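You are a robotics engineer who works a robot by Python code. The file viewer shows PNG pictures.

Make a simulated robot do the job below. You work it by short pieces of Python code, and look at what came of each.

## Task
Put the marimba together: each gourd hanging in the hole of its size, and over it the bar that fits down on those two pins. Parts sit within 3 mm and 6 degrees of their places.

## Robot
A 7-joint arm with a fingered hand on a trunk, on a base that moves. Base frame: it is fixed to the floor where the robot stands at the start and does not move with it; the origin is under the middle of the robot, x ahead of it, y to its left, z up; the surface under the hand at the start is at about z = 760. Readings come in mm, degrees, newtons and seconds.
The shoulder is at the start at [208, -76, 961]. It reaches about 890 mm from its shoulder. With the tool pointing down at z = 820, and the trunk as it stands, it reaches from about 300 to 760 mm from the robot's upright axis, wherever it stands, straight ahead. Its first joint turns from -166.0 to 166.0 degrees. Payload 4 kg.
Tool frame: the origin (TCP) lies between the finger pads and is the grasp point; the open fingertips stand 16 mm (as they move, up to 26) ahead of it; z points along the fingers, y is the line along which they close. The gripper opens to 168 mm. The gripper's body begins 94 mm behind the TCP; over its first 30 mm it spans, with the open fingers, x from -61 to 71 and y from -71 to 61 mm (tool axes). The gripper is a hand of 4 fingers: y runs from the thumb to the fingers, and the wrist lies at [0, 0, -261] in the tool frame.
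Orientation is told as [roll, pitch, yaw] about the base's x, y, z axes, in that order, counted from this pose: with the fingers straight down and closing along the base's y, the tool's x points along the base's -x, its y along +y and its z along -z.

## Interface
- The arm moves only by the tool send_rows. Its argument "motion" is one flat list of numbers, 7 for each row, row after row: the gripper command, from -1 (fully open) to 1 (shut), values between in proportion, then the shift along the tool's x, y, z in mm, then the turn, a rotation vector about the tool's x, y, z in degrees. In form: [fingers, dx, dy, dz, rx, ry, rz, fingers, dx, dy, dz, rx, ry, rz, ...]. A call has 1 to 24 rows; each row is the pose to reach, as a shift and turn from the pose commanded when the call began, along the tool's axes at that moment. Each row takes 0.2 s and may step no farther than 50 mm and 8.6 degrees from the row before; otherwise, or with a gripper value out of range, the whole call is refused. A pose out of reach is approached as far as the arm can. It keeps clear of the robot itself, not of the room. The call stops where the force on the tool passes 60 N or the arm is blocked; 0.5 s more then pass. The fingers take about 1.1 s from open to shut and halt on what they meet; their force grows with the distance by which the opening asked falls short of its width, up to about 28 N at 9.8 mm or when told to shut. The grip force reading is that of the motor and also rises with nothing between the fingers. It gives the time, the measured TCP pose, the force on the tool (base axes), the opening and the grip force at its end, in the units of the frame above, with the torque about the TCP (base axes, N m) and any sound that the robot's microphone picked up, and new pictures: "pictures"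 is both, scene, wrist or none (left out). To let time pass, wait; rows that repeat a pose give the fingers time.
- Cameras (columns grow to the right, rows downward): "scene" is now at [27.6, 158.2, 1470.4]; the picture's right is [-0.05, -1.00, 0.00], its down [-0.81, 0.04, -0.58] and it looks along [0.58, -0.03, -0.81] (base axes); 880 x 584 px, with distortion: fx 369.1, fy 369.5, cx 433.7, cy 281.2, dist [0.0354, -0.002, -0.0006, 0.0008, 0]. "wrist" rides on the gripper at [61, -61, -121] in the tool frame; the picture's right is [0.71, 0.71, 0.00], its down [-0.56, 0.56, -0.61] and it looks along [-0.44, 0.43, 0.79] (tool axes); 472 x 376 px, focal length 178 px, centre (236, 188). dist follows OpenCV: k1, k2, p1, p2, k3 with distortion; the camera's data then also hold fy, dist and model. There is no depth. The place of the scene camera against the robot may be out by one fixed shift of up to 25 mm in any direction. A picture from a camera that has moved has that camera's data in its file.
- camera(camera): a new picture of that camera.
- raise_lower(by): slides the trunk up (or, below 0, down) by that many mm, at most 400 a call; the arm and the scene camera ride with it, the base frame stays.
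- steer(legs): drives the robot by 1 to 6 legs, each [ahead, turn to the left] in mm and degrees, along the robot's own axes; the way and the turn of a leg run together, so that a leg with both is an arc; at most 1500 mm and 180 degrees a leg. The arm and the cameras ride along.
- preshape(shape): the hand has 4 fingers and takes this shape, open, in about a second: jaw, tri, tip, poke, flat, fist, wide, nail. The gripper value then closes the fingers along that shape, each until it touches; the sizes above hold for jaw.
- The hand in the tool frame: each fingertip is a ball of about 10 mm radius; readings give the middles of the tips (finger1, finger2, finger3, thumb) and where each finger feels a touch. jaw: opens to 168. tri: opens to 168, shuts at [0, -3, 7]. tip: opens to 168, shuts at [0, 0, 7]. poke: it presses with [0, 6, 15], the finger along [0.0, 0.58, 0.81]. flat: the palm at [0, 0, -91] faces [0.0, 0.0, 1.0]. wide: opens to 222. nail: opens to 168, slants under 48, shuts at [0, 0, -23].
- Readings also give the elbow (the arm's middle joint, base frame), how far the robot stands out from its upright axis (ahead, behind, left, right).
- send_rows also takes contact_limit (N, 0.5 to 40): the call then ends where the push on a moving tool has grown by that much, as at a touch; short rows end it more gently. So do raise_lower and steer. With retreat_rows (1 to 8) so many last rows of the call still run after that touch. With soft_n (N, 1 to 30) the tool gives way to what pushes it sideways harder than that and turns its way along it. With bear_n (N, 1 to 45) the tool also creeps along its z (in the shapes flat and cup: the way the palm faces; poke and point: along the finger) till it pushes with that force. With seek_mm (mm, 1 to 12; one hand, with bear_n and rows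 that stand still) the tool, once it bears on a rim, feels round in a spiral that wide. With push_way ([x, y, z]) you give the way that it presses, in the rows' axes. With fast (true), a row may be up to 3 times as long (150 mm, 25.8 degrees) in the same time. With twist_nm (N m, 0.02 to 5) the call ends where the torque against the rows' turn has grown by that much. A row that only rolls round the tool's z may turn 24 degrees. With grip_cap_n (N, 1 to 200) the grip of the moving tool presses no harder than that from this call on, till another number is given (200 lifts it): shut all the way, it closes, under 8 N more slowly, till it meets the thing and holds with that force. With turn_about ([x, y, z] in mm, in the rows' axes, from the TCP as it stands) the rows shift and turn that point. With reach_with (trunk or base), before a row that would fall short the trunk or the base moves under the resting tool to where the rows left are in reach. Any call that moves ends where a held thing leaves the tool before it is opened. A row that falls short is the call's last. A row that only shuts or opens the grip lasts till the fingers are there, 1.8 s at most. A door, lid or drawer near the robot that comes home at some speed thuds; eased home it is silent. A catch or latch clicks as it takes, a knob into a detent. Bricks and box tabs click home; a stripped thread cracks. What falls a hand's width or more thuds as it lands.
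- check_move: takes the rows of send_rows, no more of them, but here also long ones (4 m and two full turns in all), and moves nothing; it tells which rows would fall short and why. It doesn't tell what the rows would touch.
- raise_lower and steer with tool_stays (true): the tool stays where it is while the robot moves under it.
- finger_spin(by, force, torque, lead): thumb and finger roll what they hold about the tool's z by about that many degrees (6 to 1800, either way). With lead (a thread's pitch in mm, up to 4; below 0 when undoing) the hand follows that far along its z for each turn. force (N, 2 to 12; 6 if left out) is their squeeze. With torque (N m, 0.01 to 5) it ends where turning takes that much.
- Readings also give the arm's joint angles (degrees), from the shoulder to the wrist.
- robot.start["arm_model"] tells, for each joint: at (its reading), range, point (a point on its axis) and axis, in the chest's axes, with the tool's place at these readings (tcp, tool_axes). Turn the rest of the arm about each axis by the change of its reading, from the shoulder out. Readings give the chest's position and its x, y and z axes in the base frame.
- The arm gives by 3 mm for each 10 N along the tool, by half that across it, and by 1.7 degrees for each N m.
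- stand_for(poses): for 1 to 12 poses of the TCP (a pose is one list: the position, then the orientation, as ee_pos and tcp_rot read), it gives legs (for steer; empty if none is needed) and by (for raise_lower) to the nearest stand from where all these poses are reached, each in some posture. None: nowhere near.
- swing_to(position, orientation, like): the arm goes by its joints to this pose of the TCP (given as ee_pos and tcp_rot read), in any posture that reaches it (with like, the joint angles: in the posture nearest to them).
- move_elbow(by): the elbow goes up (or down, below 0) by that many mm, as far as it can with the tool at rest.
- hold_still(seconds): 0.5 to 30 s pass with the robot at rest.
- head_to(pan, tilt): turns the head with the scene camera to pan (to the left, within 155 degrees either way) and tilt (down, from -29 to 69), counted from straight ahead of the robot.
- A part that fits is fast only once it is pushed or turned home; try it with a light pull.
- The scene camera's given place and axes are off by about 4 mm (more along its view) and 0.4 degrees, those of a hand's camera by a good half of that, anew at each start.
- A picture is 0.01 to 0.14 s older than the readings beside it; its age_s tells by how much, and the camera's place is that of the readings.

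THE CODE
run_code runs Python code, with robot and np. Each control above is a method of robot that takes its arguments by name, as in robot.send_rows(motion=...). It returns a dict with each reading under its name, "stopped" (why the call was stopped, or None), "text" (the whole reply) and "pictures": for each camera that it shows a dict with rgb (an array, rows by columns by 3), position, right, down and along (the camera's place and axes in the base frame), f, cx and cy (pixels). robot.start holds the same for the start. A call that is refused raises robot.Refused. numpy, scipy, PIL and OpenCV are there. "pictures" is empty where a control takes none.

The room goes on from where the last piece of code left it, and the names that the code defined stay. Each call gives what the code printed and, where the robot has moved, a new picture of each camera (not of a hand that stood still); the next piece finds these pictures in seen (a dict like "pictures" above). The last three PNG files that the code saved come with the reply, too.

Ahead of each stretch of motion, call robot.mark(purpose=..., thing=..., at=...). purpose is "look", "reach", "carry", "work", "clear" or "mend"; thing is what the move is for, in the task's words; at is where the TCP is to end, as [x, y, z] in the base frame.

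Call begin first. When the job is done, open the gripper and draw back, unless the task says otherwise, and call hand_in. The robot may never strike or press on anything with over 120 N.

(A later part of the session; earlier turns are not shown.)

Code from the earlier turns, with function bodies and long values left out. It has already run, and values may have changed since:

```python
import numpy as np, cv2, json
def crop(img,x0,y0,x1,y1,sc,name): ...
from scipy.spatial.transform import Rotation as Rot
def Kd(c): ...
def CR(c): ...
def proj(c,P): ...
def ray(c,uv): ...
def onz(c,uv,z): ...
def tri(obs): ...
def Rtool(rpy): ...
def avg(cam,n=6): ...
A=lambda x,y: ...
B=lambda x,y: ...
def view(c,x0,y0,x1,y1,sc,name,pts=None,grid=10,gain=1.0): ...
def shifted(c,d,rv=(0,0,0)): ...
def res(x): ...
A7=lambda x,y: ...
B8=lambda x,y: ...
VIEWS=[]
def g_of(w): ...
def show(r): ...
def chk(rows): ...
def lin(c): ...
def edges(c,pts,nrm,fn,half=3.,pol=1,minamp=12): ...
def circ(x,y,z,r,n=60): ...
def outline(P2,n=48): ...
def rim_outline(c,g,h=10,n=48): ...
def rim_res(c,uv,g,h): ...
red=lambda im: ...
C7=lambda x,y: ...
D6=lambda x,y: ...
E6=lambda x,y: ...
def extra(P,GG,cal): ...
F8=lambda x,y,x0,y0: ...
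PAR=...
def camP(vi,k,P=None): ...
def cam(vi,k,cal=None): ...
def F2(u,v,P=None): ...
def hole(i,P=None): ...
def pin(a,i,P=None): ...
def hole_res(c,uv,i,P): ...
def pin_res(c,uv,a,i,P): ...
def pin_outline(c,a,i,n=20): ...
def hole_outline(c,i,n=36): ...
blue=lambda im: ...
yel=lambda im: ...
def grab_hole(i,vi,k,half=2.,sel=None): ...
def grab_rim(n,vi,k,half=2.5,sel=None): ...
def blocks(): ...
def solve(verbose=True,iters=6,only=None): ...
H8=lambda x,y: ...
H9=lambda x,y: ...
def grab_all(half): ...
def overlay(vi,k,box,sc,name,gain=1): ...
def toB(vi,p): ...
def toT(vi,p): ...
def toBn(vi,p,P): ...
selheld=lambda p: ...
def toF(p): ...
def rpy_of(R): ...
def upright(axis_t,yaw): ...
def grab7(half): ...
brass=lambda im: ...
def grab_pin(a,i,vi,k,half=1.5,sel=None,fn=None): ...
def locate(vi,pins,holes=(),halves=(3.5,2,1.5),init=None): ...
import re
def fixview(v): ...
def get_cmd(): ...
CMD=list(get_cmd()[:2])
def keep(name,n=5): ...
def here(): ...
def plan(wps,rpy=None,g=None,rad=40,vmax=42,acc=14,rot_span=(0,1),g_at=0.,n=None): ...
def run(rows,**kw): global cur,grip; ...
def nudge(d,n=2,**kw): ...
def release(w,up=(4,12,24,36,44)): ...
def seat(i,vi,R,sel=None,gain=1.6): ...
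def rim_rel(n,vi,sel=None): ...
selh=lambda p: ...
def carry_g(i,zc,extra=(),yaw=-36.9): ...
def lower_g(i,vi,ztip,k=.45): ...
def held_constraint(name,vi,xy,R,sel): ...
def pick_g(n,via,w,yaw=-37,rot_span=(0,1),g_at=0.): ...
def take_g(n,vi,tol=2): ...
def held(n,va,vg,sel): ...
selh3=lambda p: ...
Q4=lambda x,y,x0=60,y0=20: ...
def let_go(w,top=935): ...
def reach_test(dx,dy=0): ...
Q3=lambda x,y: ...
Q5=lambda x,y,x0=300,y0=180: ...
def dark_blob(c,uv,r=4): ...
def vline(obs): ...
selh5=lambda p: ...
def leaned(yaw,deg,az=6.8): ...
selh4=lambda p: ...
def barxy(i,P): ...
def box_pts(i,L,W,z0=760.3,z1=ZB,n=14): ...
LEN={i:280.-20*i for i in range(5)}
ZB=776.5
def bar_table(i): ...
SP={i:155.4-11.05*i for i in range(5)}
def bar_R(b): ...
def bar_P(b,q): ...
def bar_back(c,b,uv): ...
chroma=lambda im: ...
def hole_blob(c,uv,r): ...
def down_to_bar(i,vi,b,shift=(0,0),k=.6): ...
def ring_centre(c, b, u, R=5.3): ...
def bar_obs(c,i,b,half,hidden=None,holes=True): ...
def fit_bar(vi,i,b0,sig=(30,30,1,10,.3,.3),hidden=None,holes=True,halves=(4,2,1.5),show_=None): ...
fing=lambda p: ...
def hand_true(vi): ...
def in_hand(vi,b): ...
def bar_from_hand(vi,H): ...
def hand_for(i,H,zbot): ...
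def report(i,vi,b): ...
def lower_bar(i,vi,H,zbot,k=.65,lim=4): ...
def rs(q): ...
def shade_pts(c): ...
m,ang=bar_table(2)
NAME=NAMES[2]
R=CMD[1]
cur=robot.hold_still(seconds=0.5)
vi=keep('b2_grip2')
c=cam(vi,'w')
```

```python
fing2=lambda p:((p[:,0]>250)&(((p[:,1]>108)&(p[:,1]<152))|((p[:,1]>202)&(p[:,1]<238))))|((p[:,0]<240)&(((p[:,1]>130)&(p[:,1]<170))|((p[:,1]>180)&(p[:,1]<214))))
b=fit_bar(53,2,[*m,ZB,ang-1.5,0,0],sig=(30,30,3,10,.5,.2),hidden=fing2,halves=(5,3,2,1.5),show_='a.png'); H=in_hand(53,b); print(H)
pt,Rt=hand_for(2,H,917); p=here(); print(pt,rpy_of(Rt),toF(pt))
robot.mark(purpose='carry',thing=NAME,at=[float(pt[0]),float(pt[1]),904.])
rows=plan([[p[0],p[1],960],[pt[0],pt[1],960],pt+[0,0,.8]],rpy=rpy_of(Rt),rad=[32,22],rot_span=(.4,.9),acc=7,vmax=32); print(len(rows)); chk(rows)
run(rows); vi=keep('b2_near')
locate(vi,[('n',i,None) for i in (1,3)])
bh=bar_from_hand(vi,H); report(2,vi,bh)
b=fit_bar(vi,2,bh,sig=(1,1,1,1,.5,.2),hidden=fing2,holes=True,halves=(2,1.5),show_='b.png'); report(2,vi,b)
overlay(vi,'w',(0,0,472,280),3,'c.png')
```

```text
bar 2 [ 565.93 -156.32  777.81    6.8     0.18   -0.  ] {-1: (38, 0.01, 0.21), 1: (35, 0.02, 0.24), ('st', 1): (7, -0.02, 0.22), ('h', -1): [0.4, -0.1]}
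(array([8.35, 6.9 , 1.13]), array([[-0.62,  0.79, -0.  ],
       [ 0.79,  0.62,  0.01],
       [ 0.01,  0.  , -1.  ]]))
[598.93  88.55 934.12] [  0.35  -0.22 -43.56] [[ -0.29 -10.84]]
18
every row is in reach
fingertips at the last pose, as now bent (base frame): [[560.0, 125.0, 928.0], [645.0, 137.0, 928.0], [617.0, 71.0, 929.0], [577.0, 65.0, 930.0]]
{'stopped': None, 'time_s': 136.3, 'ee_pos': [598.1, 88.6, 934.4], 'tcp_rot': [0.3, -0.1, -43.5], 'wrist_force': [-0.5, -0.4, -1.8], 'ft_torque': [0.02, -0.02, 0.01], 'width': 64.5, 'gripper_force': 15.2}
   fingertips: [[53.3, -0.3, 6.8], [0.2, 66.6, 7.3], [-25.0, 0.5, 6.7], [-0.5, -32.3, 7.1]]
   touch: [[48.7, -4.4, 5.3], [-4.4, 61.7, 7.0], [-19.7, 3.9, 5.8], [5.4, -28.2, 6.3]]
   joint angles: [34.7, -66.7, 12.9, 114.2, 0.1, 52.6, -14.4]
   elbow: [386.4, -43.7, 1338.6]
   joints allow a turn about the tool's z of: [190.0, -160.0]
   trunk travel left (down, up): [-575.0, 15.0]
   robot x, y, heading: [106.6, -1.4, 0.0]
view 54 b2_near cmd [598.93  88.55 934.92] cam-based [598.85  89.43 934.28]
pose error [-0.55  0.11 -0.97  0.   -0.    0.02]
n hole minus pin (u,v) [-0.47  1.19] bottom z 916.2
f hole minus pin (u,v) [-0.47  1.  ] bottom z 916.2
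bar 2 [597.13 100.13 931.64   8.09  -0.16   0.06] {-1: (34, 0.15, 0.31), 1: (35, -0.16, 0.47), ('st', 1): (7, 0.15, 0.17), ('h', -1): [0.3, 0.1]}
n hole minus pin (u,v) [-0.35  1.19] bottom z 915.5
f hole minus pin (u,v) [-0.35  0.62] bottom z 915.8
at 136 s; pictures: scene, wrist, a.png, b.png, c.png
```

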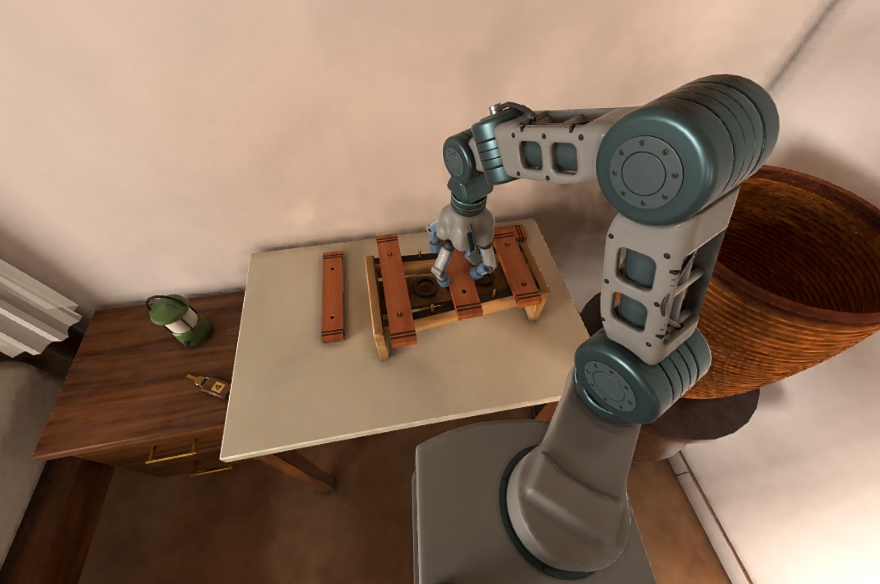

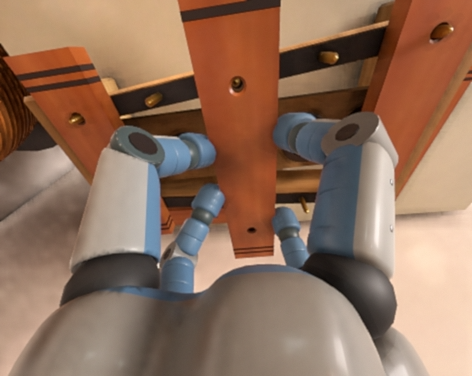

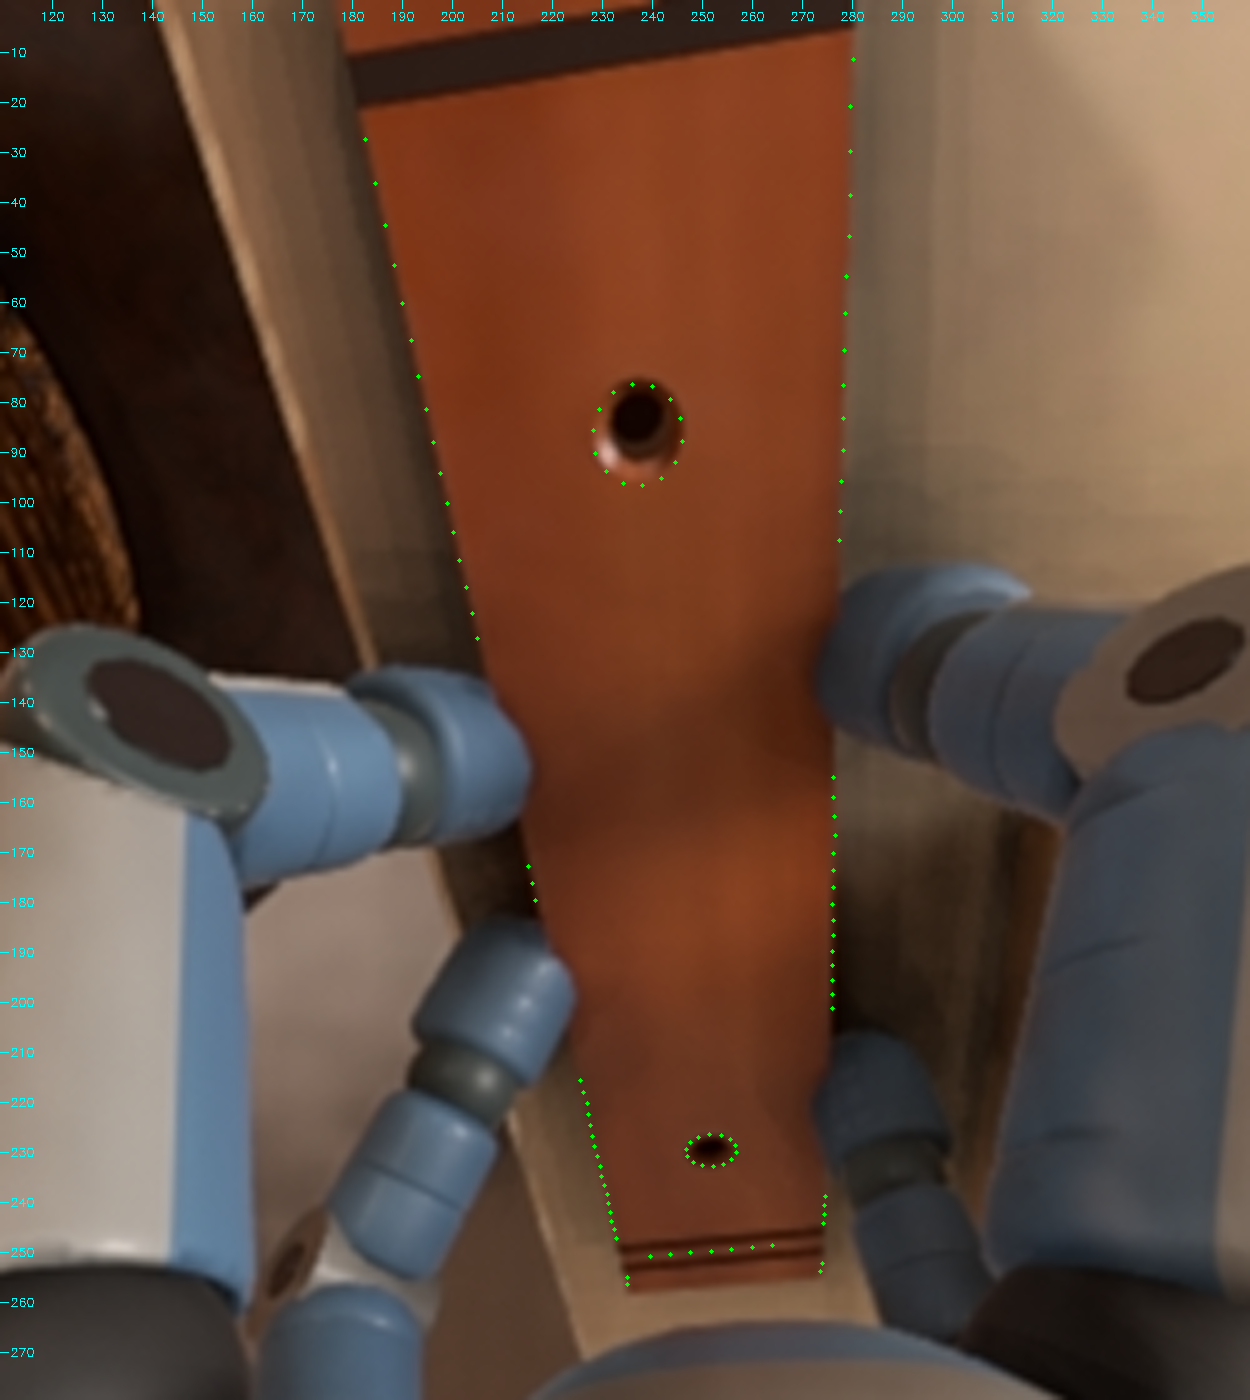

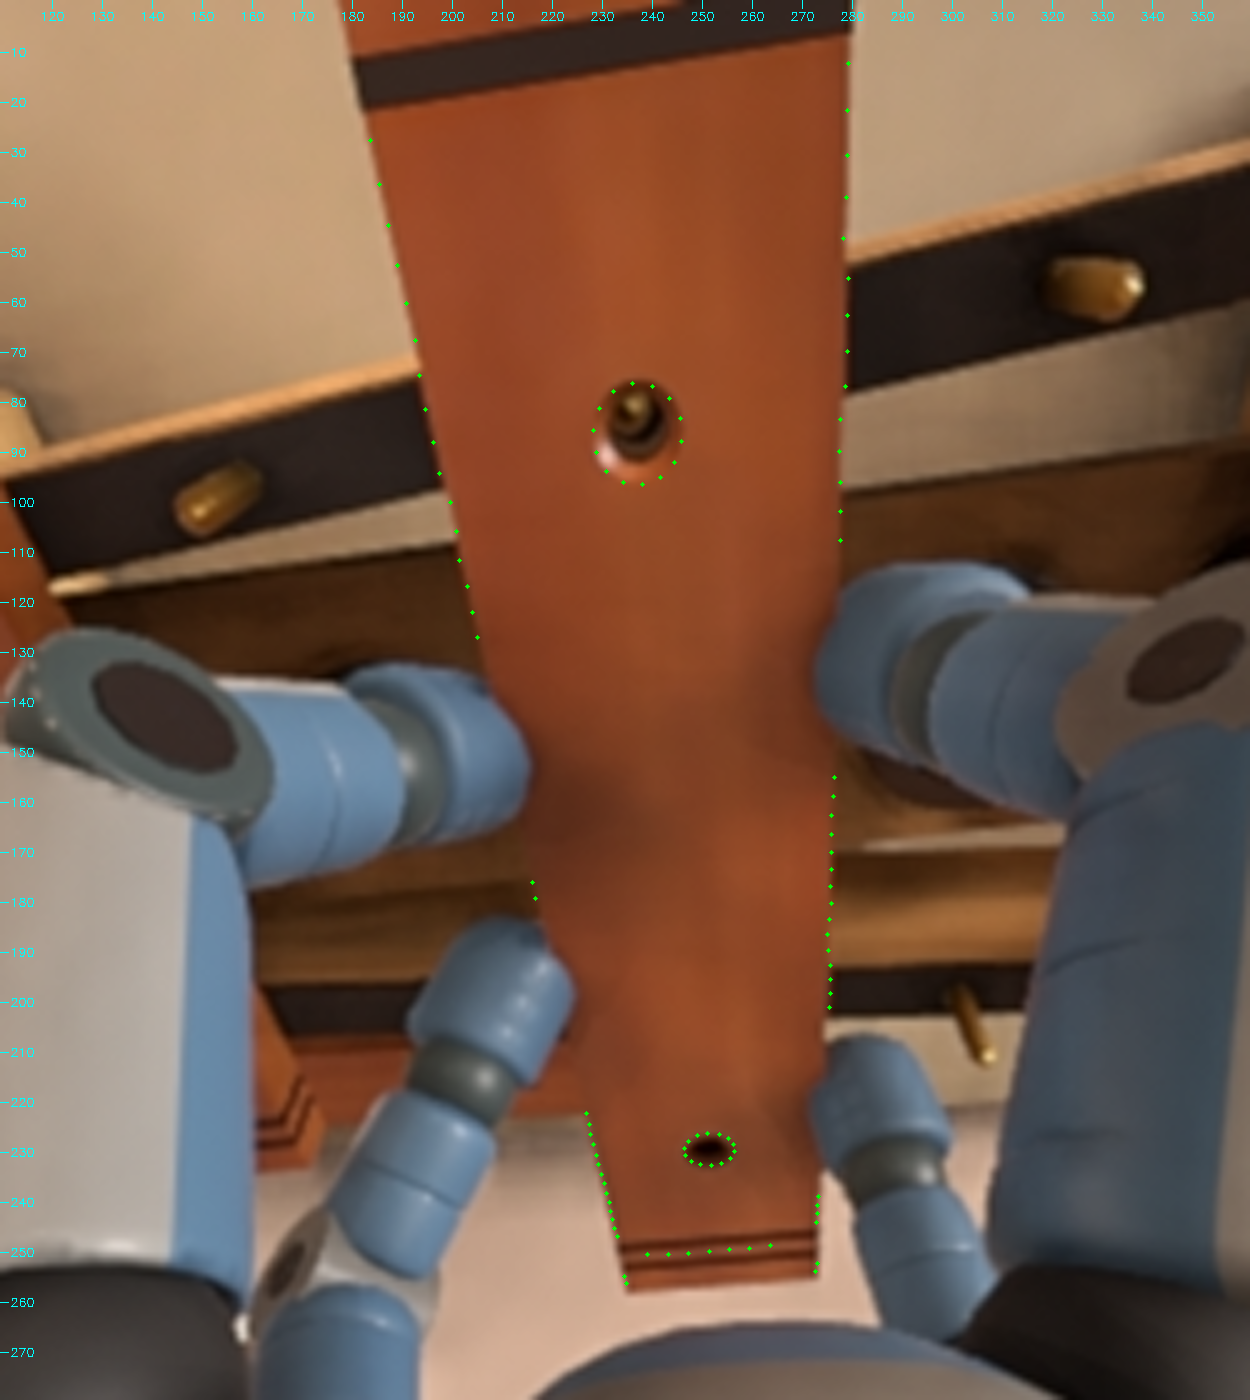

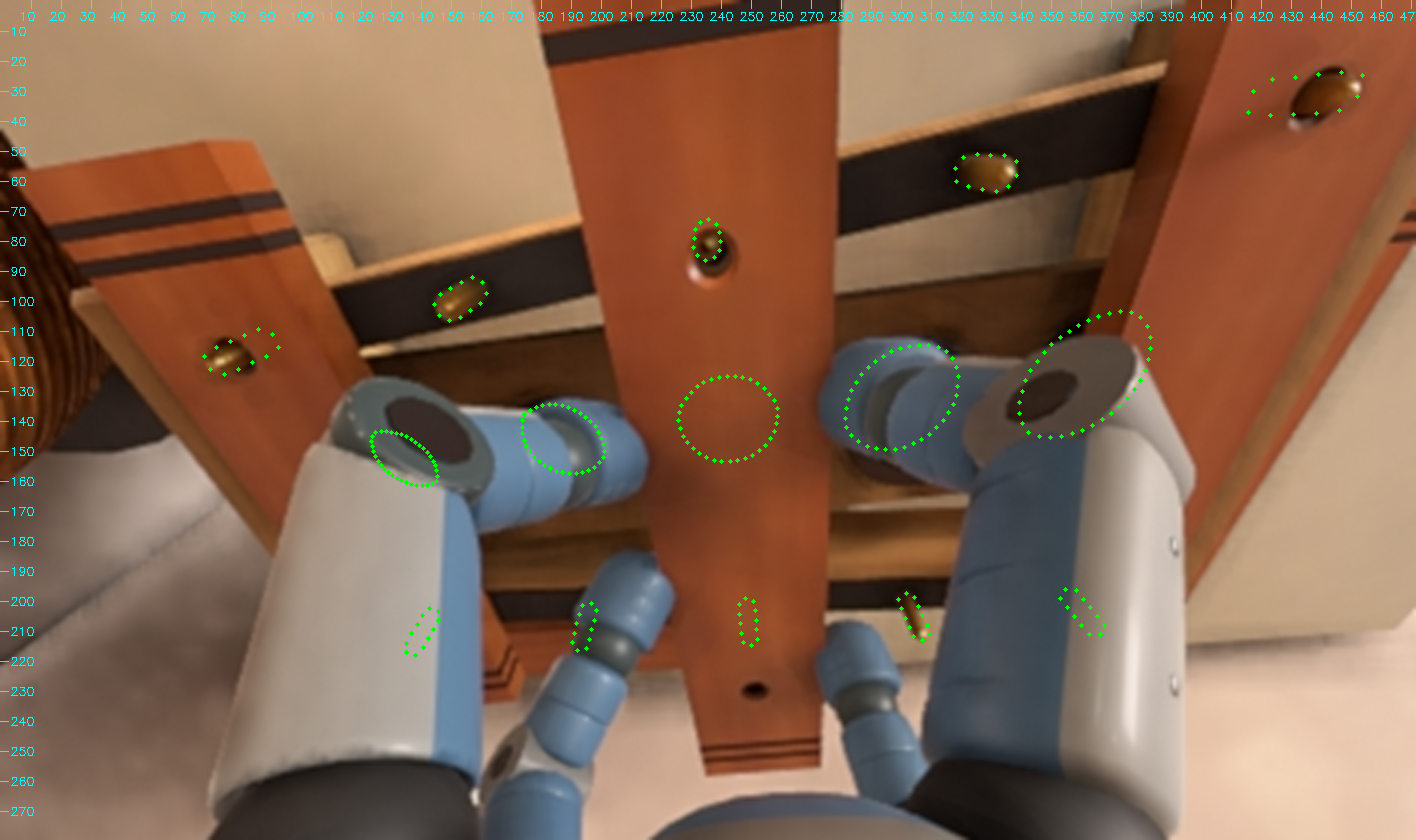

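```python
b[:3]-=bar_R(b)[:,0]*.35; H=in_hand(54,b)
lower_bar(2,54,H,883.5,lim=3.5); vi=keep('b2_on')
locate(vi,[('n',i,None) for i in (1,3)]); bh=bar_from_hand(vi,H); report(2,vi,bh)
for r_ in (60,67.3,70): print(r_,[np.round(toF(toBn(vi,t,PAR))[0],1).tolist() for t in ([r_,0,7],[0,r_,7],[-r_,0,7],[0,-r_,7])],'thumb to pin',np.linalg.norm(toBn(vi,[0,-r_,7],PAR)[:2]-pin('n',3)))
overlay(vi,'w',(0,0,472,280),3,'c.png')
```

```text
[ 0.61 -0.44] 10
{'stopped': None, 'time_s': 138.8, 'ee_pos': [599.3, 88.0, 903.2], 'tcp_rot': [0.4, 0.0, -43.5], 'wrist_force': [-0.5, 0.6, 0.7], 'ft_torque': [-0.02, 0.06, -0.03], 'width': 64.9, 'gripper_force': 15.1}
   fingertips: [[52.4, 0.2, 6.3], [-0.2, 66.7, 7.2], [-25.0, 0.5, 6.7], [-0.5, -32.3, 7.1]]
   touch: [[47.1, -3.9, 6.1], [-4.8, 62.1, 7.3], [-19.9, 4.3, 5.4], [5.2, -28.6, 5.9]]
   joint angles: [34.8, -66.5, 16.7, 116.2, -0.1, 46.8, -14.7]
   elbow: [397.1, -36.9, 1332.4]
   joints allow a turn about the tool's z of: [190.0, -150.0]
   trunk travel left (down, up): [-575.0, 15.0]
   robot x, y, heading: [106.6, -1.4, 0.0]
view 55 b2_on cmd [599.54  88.11 902.77] cam-based [599.69  89.14 902.  ]
pose error [-0.55 -0.42 -0.16 -0.01  0.02 -0.01]
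n hole minus pin (u,v) [-0.11  0.22] bottom z 884.2
f hole minus pin (u,v) [-0.11 -0.31] bottom z 884.2
60 [[-37.1, 36.5], [47.2, 26.3], [36.9, -58.0], [-47.3, -47.7]] thumb to pin 22.998178884108086
67.3 [[-41.6, 42.3], [52.9, 30.8], [41.4, -63.7], [-53.1, -52.2]] thumb to pin 16.059066718685
70 [[-43.2, 44.4], [55.0, 32.4], [43.0, -65.8], [-55.2, -53.8]] thumb to pin 13.588656348733805
at 139 s; pictures: scene, wrist, c.png
```

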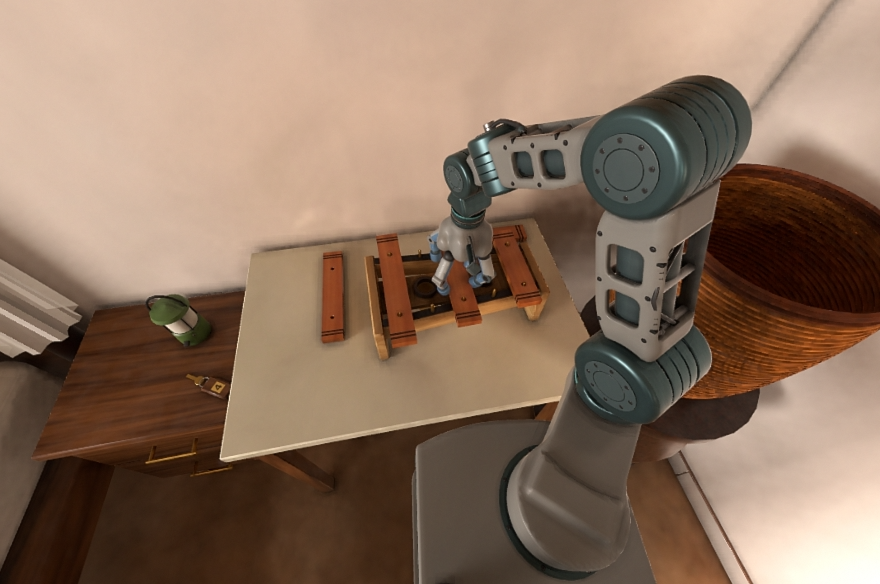

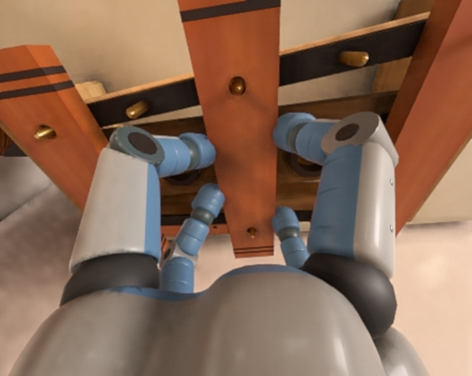

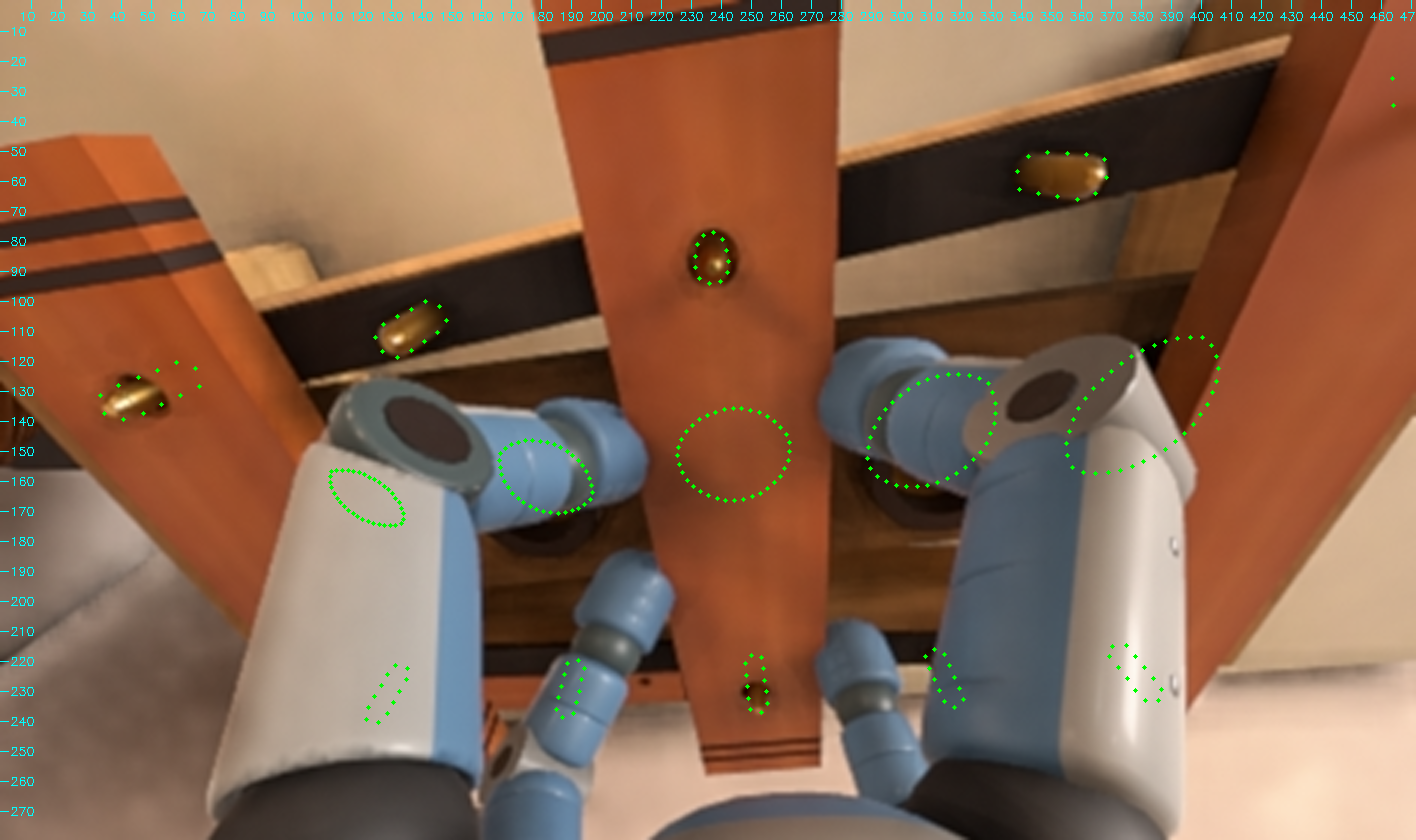

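```python
import inspect
p=here(); v=np.array([-0.144,0.990,0.])
top=948
robot.mark(purpose='clear',thing=NAME,at=[float(p[0]+4*v[0]),float(p[1]+4*v[1]),float(top)])
g=g_of(116); R=CMD[1]; Hh=top-p[2]
rows=[[g,0,0,0,0,0,0]]+[[g,*(R.T@(v*s+np.array([0,0,d*Hh]))),0,0,0] for s,d in ((3,.03),(4,.18),(4,.5),(4,.82),(4,1))]
r=run(rows)
vi=keep('after bar 2')
print(cur['text'])
```

```text
{'stopped': None, 'time_s': 141.9, 'ee_pos': [598.7, 92.4, 948.0], 'tcp_rot': [0.4, -0.1, -43.5], 'wrist_force': [0.7, -0.6, 0.3], 'ft_torque': [0.0, 0.03, 0.01], 'width': 115.1, 'gripper_force': 0.0}
   fingertips: [[67.9, 0.4, 6.4], [-0.5, 68.2, 7.0], [-67.9, -0.6, 6.6], [0.6, -66.5, 5.1]]
   joint angles: [33.5, -65.6, 11.3, 113.2, 0.1, 55.1, -14.3]
   elbow: [379.5, -43.4, 1340.2]
   joints allow a turn about the tool's z of: [190.0, -160.0]
   trunk travel left (down, up): [-575.0, 15.0]
   robot x, y, heading: [106.6, -1.4, 0.0]
view 56 after bar 2 cmd [598.97  92.07 948.  ] cam-based [599.38  93.2  947.02]
time_s: 141.9
ee_pos: [598.7, 92.4, 948.0]
tcp_rot: [0.4, -0.1, -43.5]
wrist_force: [0.7, -0.6, 0.3]
ft_torque: [0.0, 0.03, 0.01]
width: 115.1
gripper_force: 0.0
shape: jaw
fingertips: [[67.9, 0.4, 6.4], [-0.5, 68.2, 7.0], [-67.9, -0.6, 6.6], [0.6, -66.5, 5.1]]
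joint angles: [33.5, -65.6, 11.3, 113.2, 0.1, 55.1, -14.3]
elbow: [379.5, -43.4, 1340.2]
joints allow a turn about the tool's z of: [190.0, -160.0]
trunk travel left (down, up): [-575.0, 15.0]
robot x, y, heading: [106.6, -1.4, 0.0]
stands out: [567.0, 255.0, 267.0, 267.0]
chest position: [109.6, 0.0, 1091.5]
chest axes: [[1.0, 0.0023, 0.0], [-0.0023, 1.0, -0.0001], [0.0, 0.0001, 1.0]]
head pan, tilt: [-3.1, 54.6]
at 142 s; pictures: scene, wrist
```

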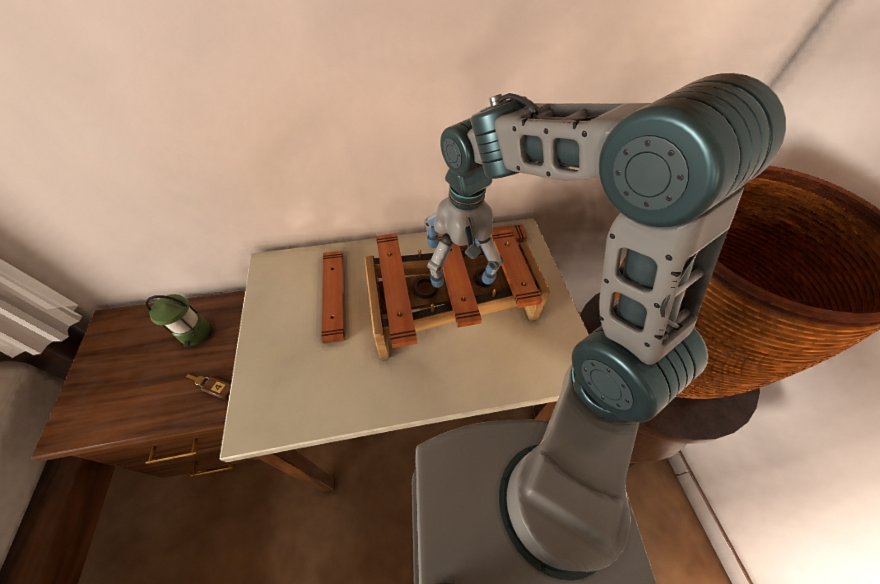

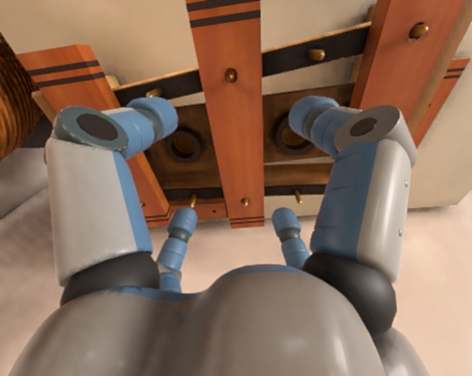

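```python
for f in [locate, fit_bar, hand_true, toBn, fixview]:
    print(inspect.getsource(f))
try:
    locate(vi,[('n',1,None)])
except Exception as e: print('err',e)
b=fit_bar(vi,2,b0=[*hole(2),901.5,8.3,0,0],holes=False,show_=True)
print(b); report(2,vi,b)
```

```text
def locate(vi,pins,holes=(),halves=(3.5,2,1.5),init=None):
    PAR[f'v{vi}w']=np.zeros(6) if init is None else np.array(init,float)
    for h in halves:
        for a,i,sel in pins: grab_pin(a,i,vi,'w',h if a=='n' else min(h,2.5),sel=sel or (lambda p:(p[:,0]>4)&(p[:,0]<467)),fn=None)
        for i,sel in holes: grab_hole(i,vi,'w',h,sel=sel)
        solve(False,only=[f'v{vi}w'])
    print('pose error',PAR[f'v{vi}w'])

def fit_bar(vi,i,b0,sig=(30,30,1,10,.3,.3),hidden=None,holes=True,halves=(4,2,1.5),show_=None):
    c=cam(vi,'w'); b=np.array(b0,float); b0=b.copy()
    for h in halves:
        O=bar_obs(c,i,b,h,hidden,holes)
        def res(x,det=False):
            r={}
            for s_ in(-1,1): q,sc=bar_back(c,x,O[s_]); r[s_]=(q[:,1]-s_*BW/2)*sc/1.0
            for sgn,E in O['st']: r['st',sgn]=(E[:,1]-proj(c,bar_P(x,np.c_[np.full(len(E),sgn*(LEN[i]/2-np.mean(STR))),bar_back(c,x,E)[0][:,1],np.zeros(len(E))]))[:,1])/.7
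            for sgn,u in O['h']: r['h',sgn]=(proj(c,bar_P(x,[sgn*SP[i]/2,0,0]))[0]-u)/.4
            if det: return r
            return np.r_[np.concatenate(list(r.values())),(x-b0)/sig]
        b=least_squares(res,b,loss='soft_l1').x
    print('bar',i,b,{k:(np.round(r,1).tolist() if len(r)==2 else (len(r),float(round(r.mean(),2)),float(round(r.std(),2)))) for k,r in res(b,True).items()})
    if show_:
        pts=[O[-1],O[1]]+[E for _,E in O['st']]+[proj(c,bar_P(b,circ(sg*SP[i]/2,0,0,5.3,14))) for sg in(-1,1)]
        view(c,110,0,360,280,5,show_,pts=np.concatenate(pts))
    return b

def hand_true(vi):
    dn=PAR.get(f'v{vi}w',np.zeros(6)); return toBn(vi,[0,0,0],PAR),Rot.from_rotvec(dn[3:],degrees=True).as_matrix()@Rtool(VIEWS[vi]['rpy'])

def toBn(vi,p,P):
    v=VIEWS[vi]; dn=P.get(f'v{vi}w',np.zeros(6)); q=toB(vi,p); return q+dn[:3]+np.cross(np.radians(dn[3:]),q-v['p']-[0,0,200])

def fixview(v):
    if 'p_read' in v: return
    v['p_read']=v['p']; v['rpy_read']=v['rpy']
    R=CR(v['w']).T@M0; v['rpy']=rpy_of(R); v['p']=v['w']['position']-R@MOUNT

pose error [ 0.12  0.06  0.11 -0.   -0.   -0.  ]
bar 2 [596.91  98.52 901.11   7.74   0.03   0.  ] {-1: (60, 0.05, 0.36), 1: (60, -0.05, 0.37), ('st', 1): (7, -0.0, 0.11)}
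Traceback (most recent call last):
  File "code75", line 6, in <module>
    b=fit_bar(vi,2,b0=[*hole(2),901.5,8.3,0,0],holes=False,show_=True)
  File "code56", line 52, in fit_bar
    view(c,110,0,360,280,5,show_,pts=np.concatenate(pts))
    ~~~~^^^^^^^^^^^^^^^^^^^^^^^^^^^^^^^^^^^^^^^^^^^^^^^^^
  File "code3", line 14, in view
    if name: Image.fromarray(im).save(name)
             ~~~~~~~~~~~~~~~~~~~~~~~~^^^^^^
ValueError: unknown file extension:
at 142 s; pictures: none, as the robot has not moved
```

```python
report(2,vi,b) if False else None
for k,v in enumerate(VIEWS):
    t=v.get('text','')
    m=re.search(r'stands out: \[([-\d.]+)',t); rx=re.search(r'robot x, y, heading: \[([-\d.]+)',t); w=re.search(r'width: ([-\d.]+)',t); e=re.search(r'ee_pos: (\[.*?\])',t); ro=re.search(r'tcp_rot: (\[.*?\])',t)
    if m and rx:
        ee=json.loads(e.group(1))
        print(k,v['name'][:18].ljust(18),ee,ro.group(1),'w',w.group(1),'ext',round(float(m.group(1))+float(rx.group(1))-ee[0],1))
print([k for k in PAR if not k.startswith('v')])
print(bar_table(3),bar_table(1),LEN,SP)
```

```text
12 g1_done            [578.7, 227.7, 931.3] [2.1, -1.5, -37.1] w 59.8 ext 73.2
13 g2_hi              [405.0, 35.4, 884.3] [0.2, -0.1, -37.0] w 83.7 ext 78.9
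14 g2_at              [406.9, 36.2, 848.2] [0.0, 0.2, -36.9] w 83.7 ext 79.0
15 g2_grip            [406.8, 36.0, 848.3] [0.0, 0.2, -36.9] w 43.7 ext 69.1
16 g2_near            [597.2, 101.9, 955.6] [0.8, 0.3, -37.1] w 42.6 ext 68.7
17 g2_in              [599.0, 98.3, 879.0] [0.6, 0.1, -36.9] w 42.4 ext 66.9
18 g2_done            [597.9, 99.1, 936.2] [0.8, 0.2, -37.0] w 53.7 ext 72.0
19 g3_hi              [429.1, -58.8, 877.8] [0.0, -0.1, -36.9] w 80.9 ext 78.8
20 g3_at              [430.7, -61.5, 843.2] [-0.2, 0.0, -37.1] w 80.9 ext 78.2
21 g3_grip            [430.6, -61.5, 843.4] [-0.1, 0.0, -37.1] w 38.2 ext 66.3
22 g3_near            [606.7, 32.6, 950.5] [0.2, 0.7, -36.9] w 39.2 ext 66.2
23 g3_in              [609.5, 33.1, 879.2] [0.1, 0.6, -37.0] w 39.2 ext 66.4
24 g3_done            [607.9, 33.4, 935.4] [0.2, 0.6, -37.0] w 47.0 ext 72.0
25 driven             [716.0, 36.1, 985.7] [0.2, 0.6, -36.9] w 47.0 ext 69.8
26 g5_hi              [755.7, -130.8, 868.9] [0.0, 0.0, -5.1] w 71.0 ext 84.9
27 g5_at              [754.9, -131.6, 834.9] [0.0, 0.0, -5.1] w 71.0 ext 84.7
28 g5_grip            [754.8, -131.6, 835.1] [0.0, 0.0, -5.1] w 31.6 ext 72.8
29 g5_near            [614.0, -32.3, 942.6] [1.1, -0.3, -37.0] w 30.5 ext 64.6
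30 g5_in              [614.4, -32.9, 879.5] [1.1, -0.2, -36.8] w 30.3 ext 63.3
31 g5_done            [612.9, -32.5, 934.1] [1.2, -0.3, -36.8] w 41.4 ext 66.7
32 g4_hi              [767.0, 327.8, 892.6] [2.0, -2.0, -38.2] w 73.5 ext 72.6
33 g4_at              [771.3, 325.9, 858.4] [2.0, -2.0, -38.2] w 73.5 ext 71.3
34 g4_grip            [771.4, 325.9, 858.5] [2.0, -2.0, -38.2] w 45.9 ext 65.2
35 g4_near            [586.2, 163.9, 964.9] [1.9, -2.0, -36.9] w 46.2 ext 66.4
36 g4_in              [587.3, 164.7, 878.6] [2.0, -1.9, -36.9] w 46.2 ext 66.3
37 g4_done            [586.4, 164.6, 950.0] [2.0, -2.1, -36.9] w 56.0 ext 70.2
38 b0_hi              [613.1, 521.3, 816.7] [0.0, 0.0, -37.0] w 95.4 ext 78.5
39 b0_grip            [612.8, 519.4, 779.0] [0.0, -0.1, -37.0] w 69.2 ext 74.8
40 b0_near            [576.2, 229.6, 934.3] [0.0, 0.0, -37.0] w 69.6 ext 74.4
41 b0_on              [578.1, 229.4, 904.4] [0.0, 0.0, -37.0] w 69.0 ext 74.5
42 b0_down            [578.1, 228.6, 902.9] [0.0, 0.0, -37.0] w 68.9 ext 74.6
43 b0_done            [577.6, 229.3, 944.3] [0.0, -0.1, -37.0] w 87.3 ext 77.0
44 b4_hi              [406.3, 424.4, 814.6] [0.1, -0.1, 42.5] w 95.4 ext 75.3
45 b4_grip            [406.3, 427.0, 779.2] [0.1, 0.0, 42.4] w 71.4 ext 70.3
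46 b4_near            [618.9, -29.9, 933.9] [-0.1, 0.2, -36.6] w 71.2 ext 73.7
47 b4_on              [618.2, -31.3, 903.3] [0.2, 0.1, -36.7] w 71.2 ext 74.4
48 b4_done            [618.8, -30.4, 945.0] [0.1, 0.1, -36.7] w 86.0 ext 76.8
49 b2_hi              [568.0, -167.3, 915.9] [0.3, 0.0, -45.2] w 149.8 ext 74.6
50 b2_at              [568.2, -166.7, 777.3] [0.3, 0.0, -45.2] w 149.8 ext 73.4
51 b2_grip0           [568.4, -166.8, 779.7] [0.3, -0.1, -45.2] w 133.5 ext 73.2
52 b2_grip            [568.4, -166.8, 779.7] [0.3, -0.1, -45.2] w 70.9 ext 73.2
53 b2_grip2           [568.3, -166.8, 779.5] [0.2, -0.1, -44.9] w 66.1 ext 72.3
54 b2_near            [598.1, 88.6, 934.4] [0.3, -0.1, -43.5] w 64.5 ext 71.5
55 b2_on              [599.3, 88.0, 903.2] [0.4, 0.0, -43.5] w 64.9 ext 71.3
56 after bar 2        [598.7, 92.4, 948.0] [0.4, -0.1, -43.5] w 115.1 ext 74.9
['cw', 'cs', 'rh', 'fr', 'fz', 'hr', 'sp', 'g1', 'g2', 'g3', 'g4', 'g5', 'g1b', 'p_barFront_l', 'p_barFront_r', 'p_barL2_far', 'p_barL2_near', 'p_barL_near', 'p_barR_near', 'p_endtop_far', 'p_endtop_near', 'p_tabFR', 'p_tablecorner', 'p_endbot_near', 's0', 'c1', 'c2', 's2', 'p_barB_r', 'p_barB_l', 's3', 'p_barR_far', 'p_barL_far', 's4', 's1']
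(array([817.48,  -9.94]), np.float64(95.2966422681116)) (array([648.68, 392.9 ]), np.float64(5.888104871751629)) {0: 280.0, 1: 260.0, 2: 240.0, 3: 220.0, 4: 200.0} {0: 155.4, 1: 144.35, 2: 133.3, 3: 122.25, 4: 111.2}
at 142 s; pictures: none, as the robot has not moved
```

```python
NAME='second shortest bar'
m3,d3=bar_table(3); nrm=np.array([np.cos(np.radians(d3-90)),np.sin(np.radians(d3-90))])
tgt=np.r_[m3-15*nrm,818]
w1=np.r_[m3-20*nrm,952]
rows=plan([w1,tgt],rpy=[0,0,d3-45],g=g_of(126),rad=35,rot_span=(0,.58),vmax=24,acc=9)
print(len(rows)); chk(rows)
p0,R0=CMD
for r_ in rows:
    p=p0+R0@r_[1:4]; R=R0@Rot.from_rotvec(r_[4:],degrees=True).as_matrix()
    kn=np.array([p+R@[a*100,b_*100,-70] for a,b_ in((1,0),(0,1),(-1,0),(0,-1))])
    tp=np.array([p+R@[a*72,b_*72,7] for a,b_ in((1,0),(0,1),(-1,0),(0,-1))])
    wn=np.array([np.cos(np.radians(6.8)),np.sin(np.radians(6.8))])
    print(p.round(0),rpy_of(R).round(0) if hasattr(rpy_of(R),'round') else np.round(rpy_of(R)),'wall gap',round(69.5-((kn[:,:2]-m3)@wn).max()-3,1),'tip u min',toF(tp)[:,0].min().round(0),'z',(tp[:,2].min()-9.3).round(0))
```

```text
21
every row is in reach
fingertips at the last pose, as now bent (base frame): [[759.0, -64.0, 812.0], [750.0, 32.0, 811.0], [846.0, 41.0, 811.0], [854.0, -54.0, 813.0]]
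[605.  89. 948.] [-0.  0.  3.] wall gap 193.1 tip u min -48.0 z 931.0
[617.  83. 948.] [-0.  0.  9.] wall gap 179.5 tip u min -37.0 z 932.0
[633.  74. 949.] [-0.  0. 18.] wall gap 155.9 tip u min -29.0 z 932.0
[649.  66. 949.] [-0.  0. 26.] wall gap 134.2 tip u min -19.0 z 932.0
[665.  58. 949.] [-0.  0. 35.] wall gap 114.4 tip u min -9.0 z 933.0
[680.  49. 950.] [-0.  0. 43.] wall gap 96.6 tip u min 4.0 z 933.0
[696.  41. 950.] [-0.  0. 51.] wall gap 81.0 tip u min 17.0 z 933.0
[712.  33. 950.] [-0.  0. 60.] wall gap 67.5 tip u min 32.0 z 934.0
[728.  25. 951.] [-0.  0. 68.] wall gap 56.2 tip u min 49.0 z 934.0
[744.  16. 951.] [-0.  0. 77.] wall gap 46.9 tip u min 67.0 z 935.0
[760.   8. 951.] [-0.  0. 85.] wall gap 39.5 tip u min 87.0 z 935.0
[776.  -0. 951.] [-0.  0. 93.] wall gap 33.9 tip u min 108.0 z 934.0
[790.  -8. 943.] [-0.  0. 94.] wall gap 21.0 tip u min 121.0 z 927.0
[798. -11. 928.] [-0.  0. 94.] wall gap 13.9 tip u min 128.0 z 911.0
[799. -12. 910.] [-0.  0. 94.] wall gap 12.4 tip u min 130.0 z 894.0
[800. -12. 892.] [-0.  0. 94.] wall gap 11.7 tip u min 130.0 z 876.0
[800. -12. 874.] [-0.  0. 94.] wall gap 11.0 tip u min 131.0 z 858.0
[801. -11. 856.] [-0.  0. 94.] wall gap 10.4 tip u min 132.0 z 840.0
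[802. -11. 838.] [-0.  0. 94.] wall gap 9.7 tip u min 132.0 z 822.0
[802. -11. 825.] [-0.  0. 94.] wall gap 9.2 tip u min 133.0 z 808.0
[803. -11. 818.] [-0.  0. 94.] wall gap 9.0 tip u min 133.0 z 802.0
at 142 s; pictures: scene, wrist
```

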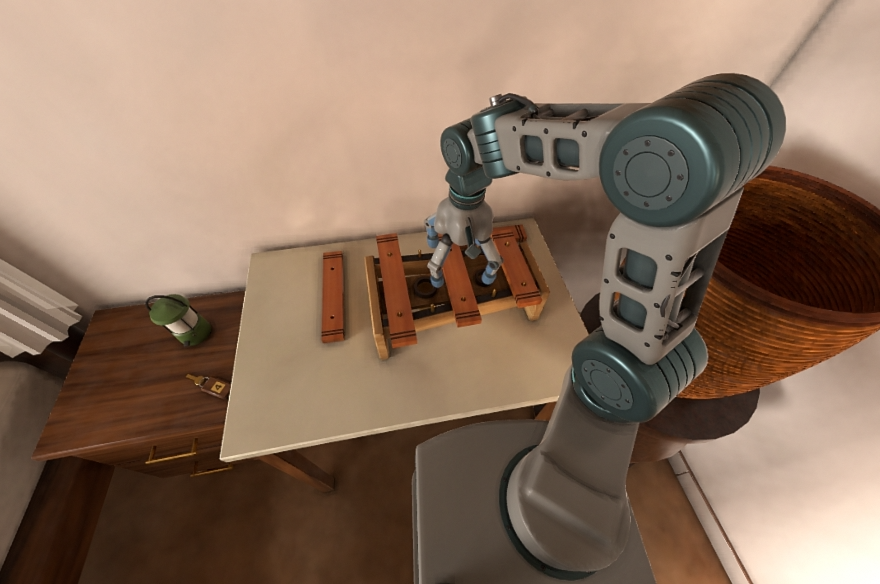

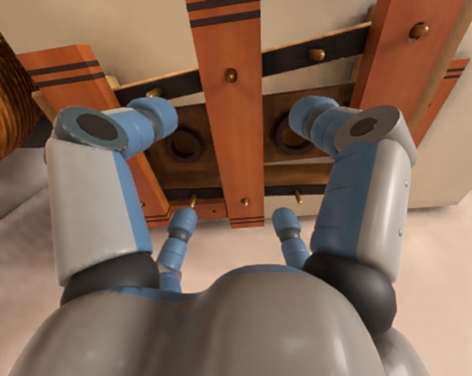

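```python
import types
used=set()
def names(co):
    s=set(co.co_names)
    for c in co.co_consts:
        if isinstance(c,types.CodeType): s|=names(c)
    return s
for k,f_ in list(globals().items()):
    if isinstance(f_,types.FunctionType) and f_.__code__.co_filename.startswith('code'):
        used|={n for n in names(f_.__code__) if n in globals() and not callable(globals()[n]) and not isinstance(globals()[n],types.ModuleType)}
print(sorted(used))
```

```text
['BAR', 'BT', 'BW', 'CMD', 'EXTRA', 'HOLE', 'LEN', 'M0', 'MOUNT', 'NAME', 'OBS', 'PAR', 'PIN', 'PINN', 'R0', 'RIM', 'S0', 'SH', 'SP', 'SS', 'STR', 'SW', 'T', 'VIEWS', 'W0', 'ZB', 'b25', 'b29', 'b32', 'b48', 'botT', 'c_', 'cur', 'grip', 'pairs', 'prof', 'r_', 'rimT', 'robot', 'tipobs', 'x']
at 142 s; pictures: none, as the robot has not moved
```

```python
R0=np.diag([-1.,1,-1])
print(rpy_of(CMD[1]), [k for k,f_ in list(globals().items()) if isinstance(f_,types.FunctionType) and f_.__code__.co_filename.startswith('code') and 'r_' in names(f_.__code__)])
assert abs(rpy_of(CMD[1])[2]+43.5)<.5
tgt=np.r_[m3-17*nrm,818]
rows=plan([w1,tgt],rpy=[0,0,d3-45],g=g_of(126),rad=35,rot_span=(0,.58),vmax=24,acc=9)
robot.mark(purpose='reach',thing=NAME,at=[float(m3[0]-11*nrm[0]),float(m3[1]-11*nrm[1]),779.])
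r=run(rows)
vi=keep('b3_hi'); print(re.search(r'stands out.*',cur['text']).group(0), cur['wrist_force'])
```

```text
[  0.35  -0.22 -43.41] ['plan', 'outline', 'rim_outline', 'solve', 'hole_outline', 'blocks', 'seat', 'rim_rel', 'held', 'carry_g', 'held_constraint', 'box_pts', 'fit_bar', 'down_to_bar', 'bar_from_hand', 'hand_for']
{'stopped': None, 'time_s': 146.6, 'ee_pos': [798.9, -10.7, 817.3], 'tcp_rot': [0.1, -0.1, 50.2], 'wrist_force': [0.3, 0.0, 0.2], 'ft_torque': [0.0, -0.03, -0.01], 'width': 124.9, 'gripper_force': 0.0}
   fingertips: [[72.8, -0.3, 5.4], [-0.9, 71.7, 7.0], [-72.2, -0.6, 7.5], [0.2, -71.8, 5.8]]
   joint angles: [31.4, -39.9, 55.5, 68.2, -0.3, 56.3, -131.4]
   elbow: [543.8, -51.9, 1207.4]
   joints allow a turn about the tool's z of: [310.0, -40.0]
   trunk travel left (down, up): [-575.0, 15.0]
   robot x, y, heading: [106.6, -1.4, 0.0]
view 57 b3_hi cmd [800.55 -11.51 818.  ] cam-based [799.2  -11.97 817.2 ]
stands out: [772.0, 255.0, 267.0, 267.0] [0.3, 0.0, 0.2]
at 147 s; pictures: scene, wrist
```

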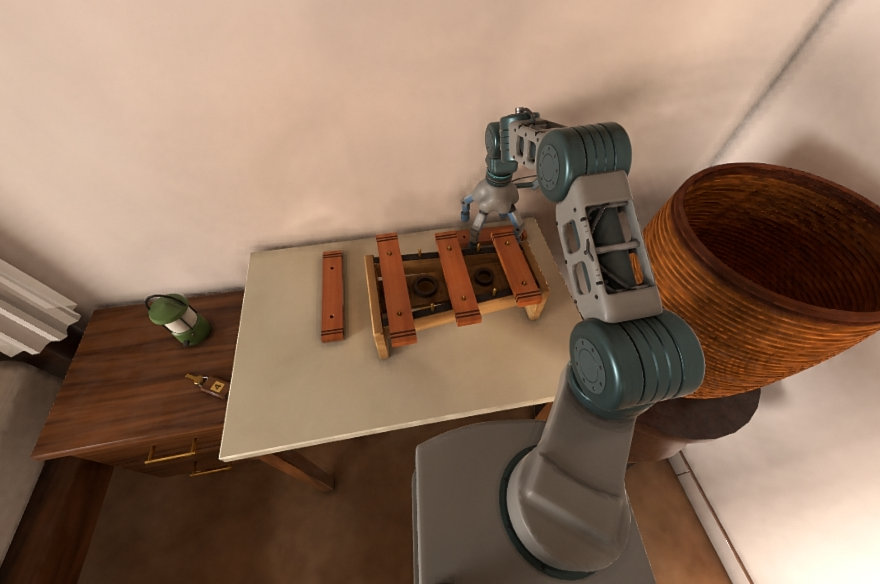

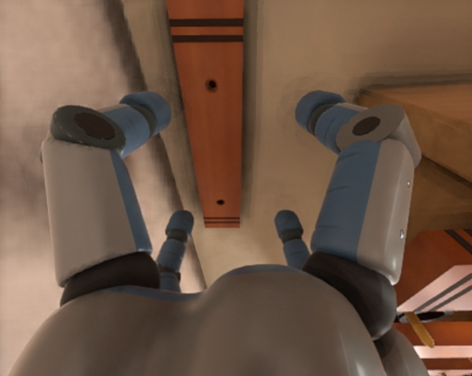

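```python
b=fit_bar(vi,3,b0=[*m3,ZB,d3,0,0],show_='fit3.png')
c=cam(vi,'w')
view(c,60,0,260,300,4,'wall.png',gain=1.3)
P_=np.array([[104,0],[118,50],[134,88],[193,243],[206,285]],float)
Q_=onz(c,P_,760.3); print(Q_); print((Q_[:,:2]-b[:2])@nrm)
```

```text
bar 3 [816.39 -11.14 777.14  95.33   0.07  -0.04] {-1: (60, -0.05, 0.14), 1: (59, 0.05, 0.21), ('st', -1): (7, 0.13, 0.21), ('st', 1): (7, -0.01, 0.18), ('h', -1): [0.1, 0.8]}
[[ 897.11 -114.48  760.3 ]
 [ 896.16  -87.37  760.3 ]
 [ 890.59  -61.62  760.3 ]
 [ 852.64  162.7   760.3 ]
 [ 833.21  316.73  760.3 ]]
[70.84 72.39 69.23 52.14 47.02]
at 147 s; pictures: fit3.png, wall.png
```

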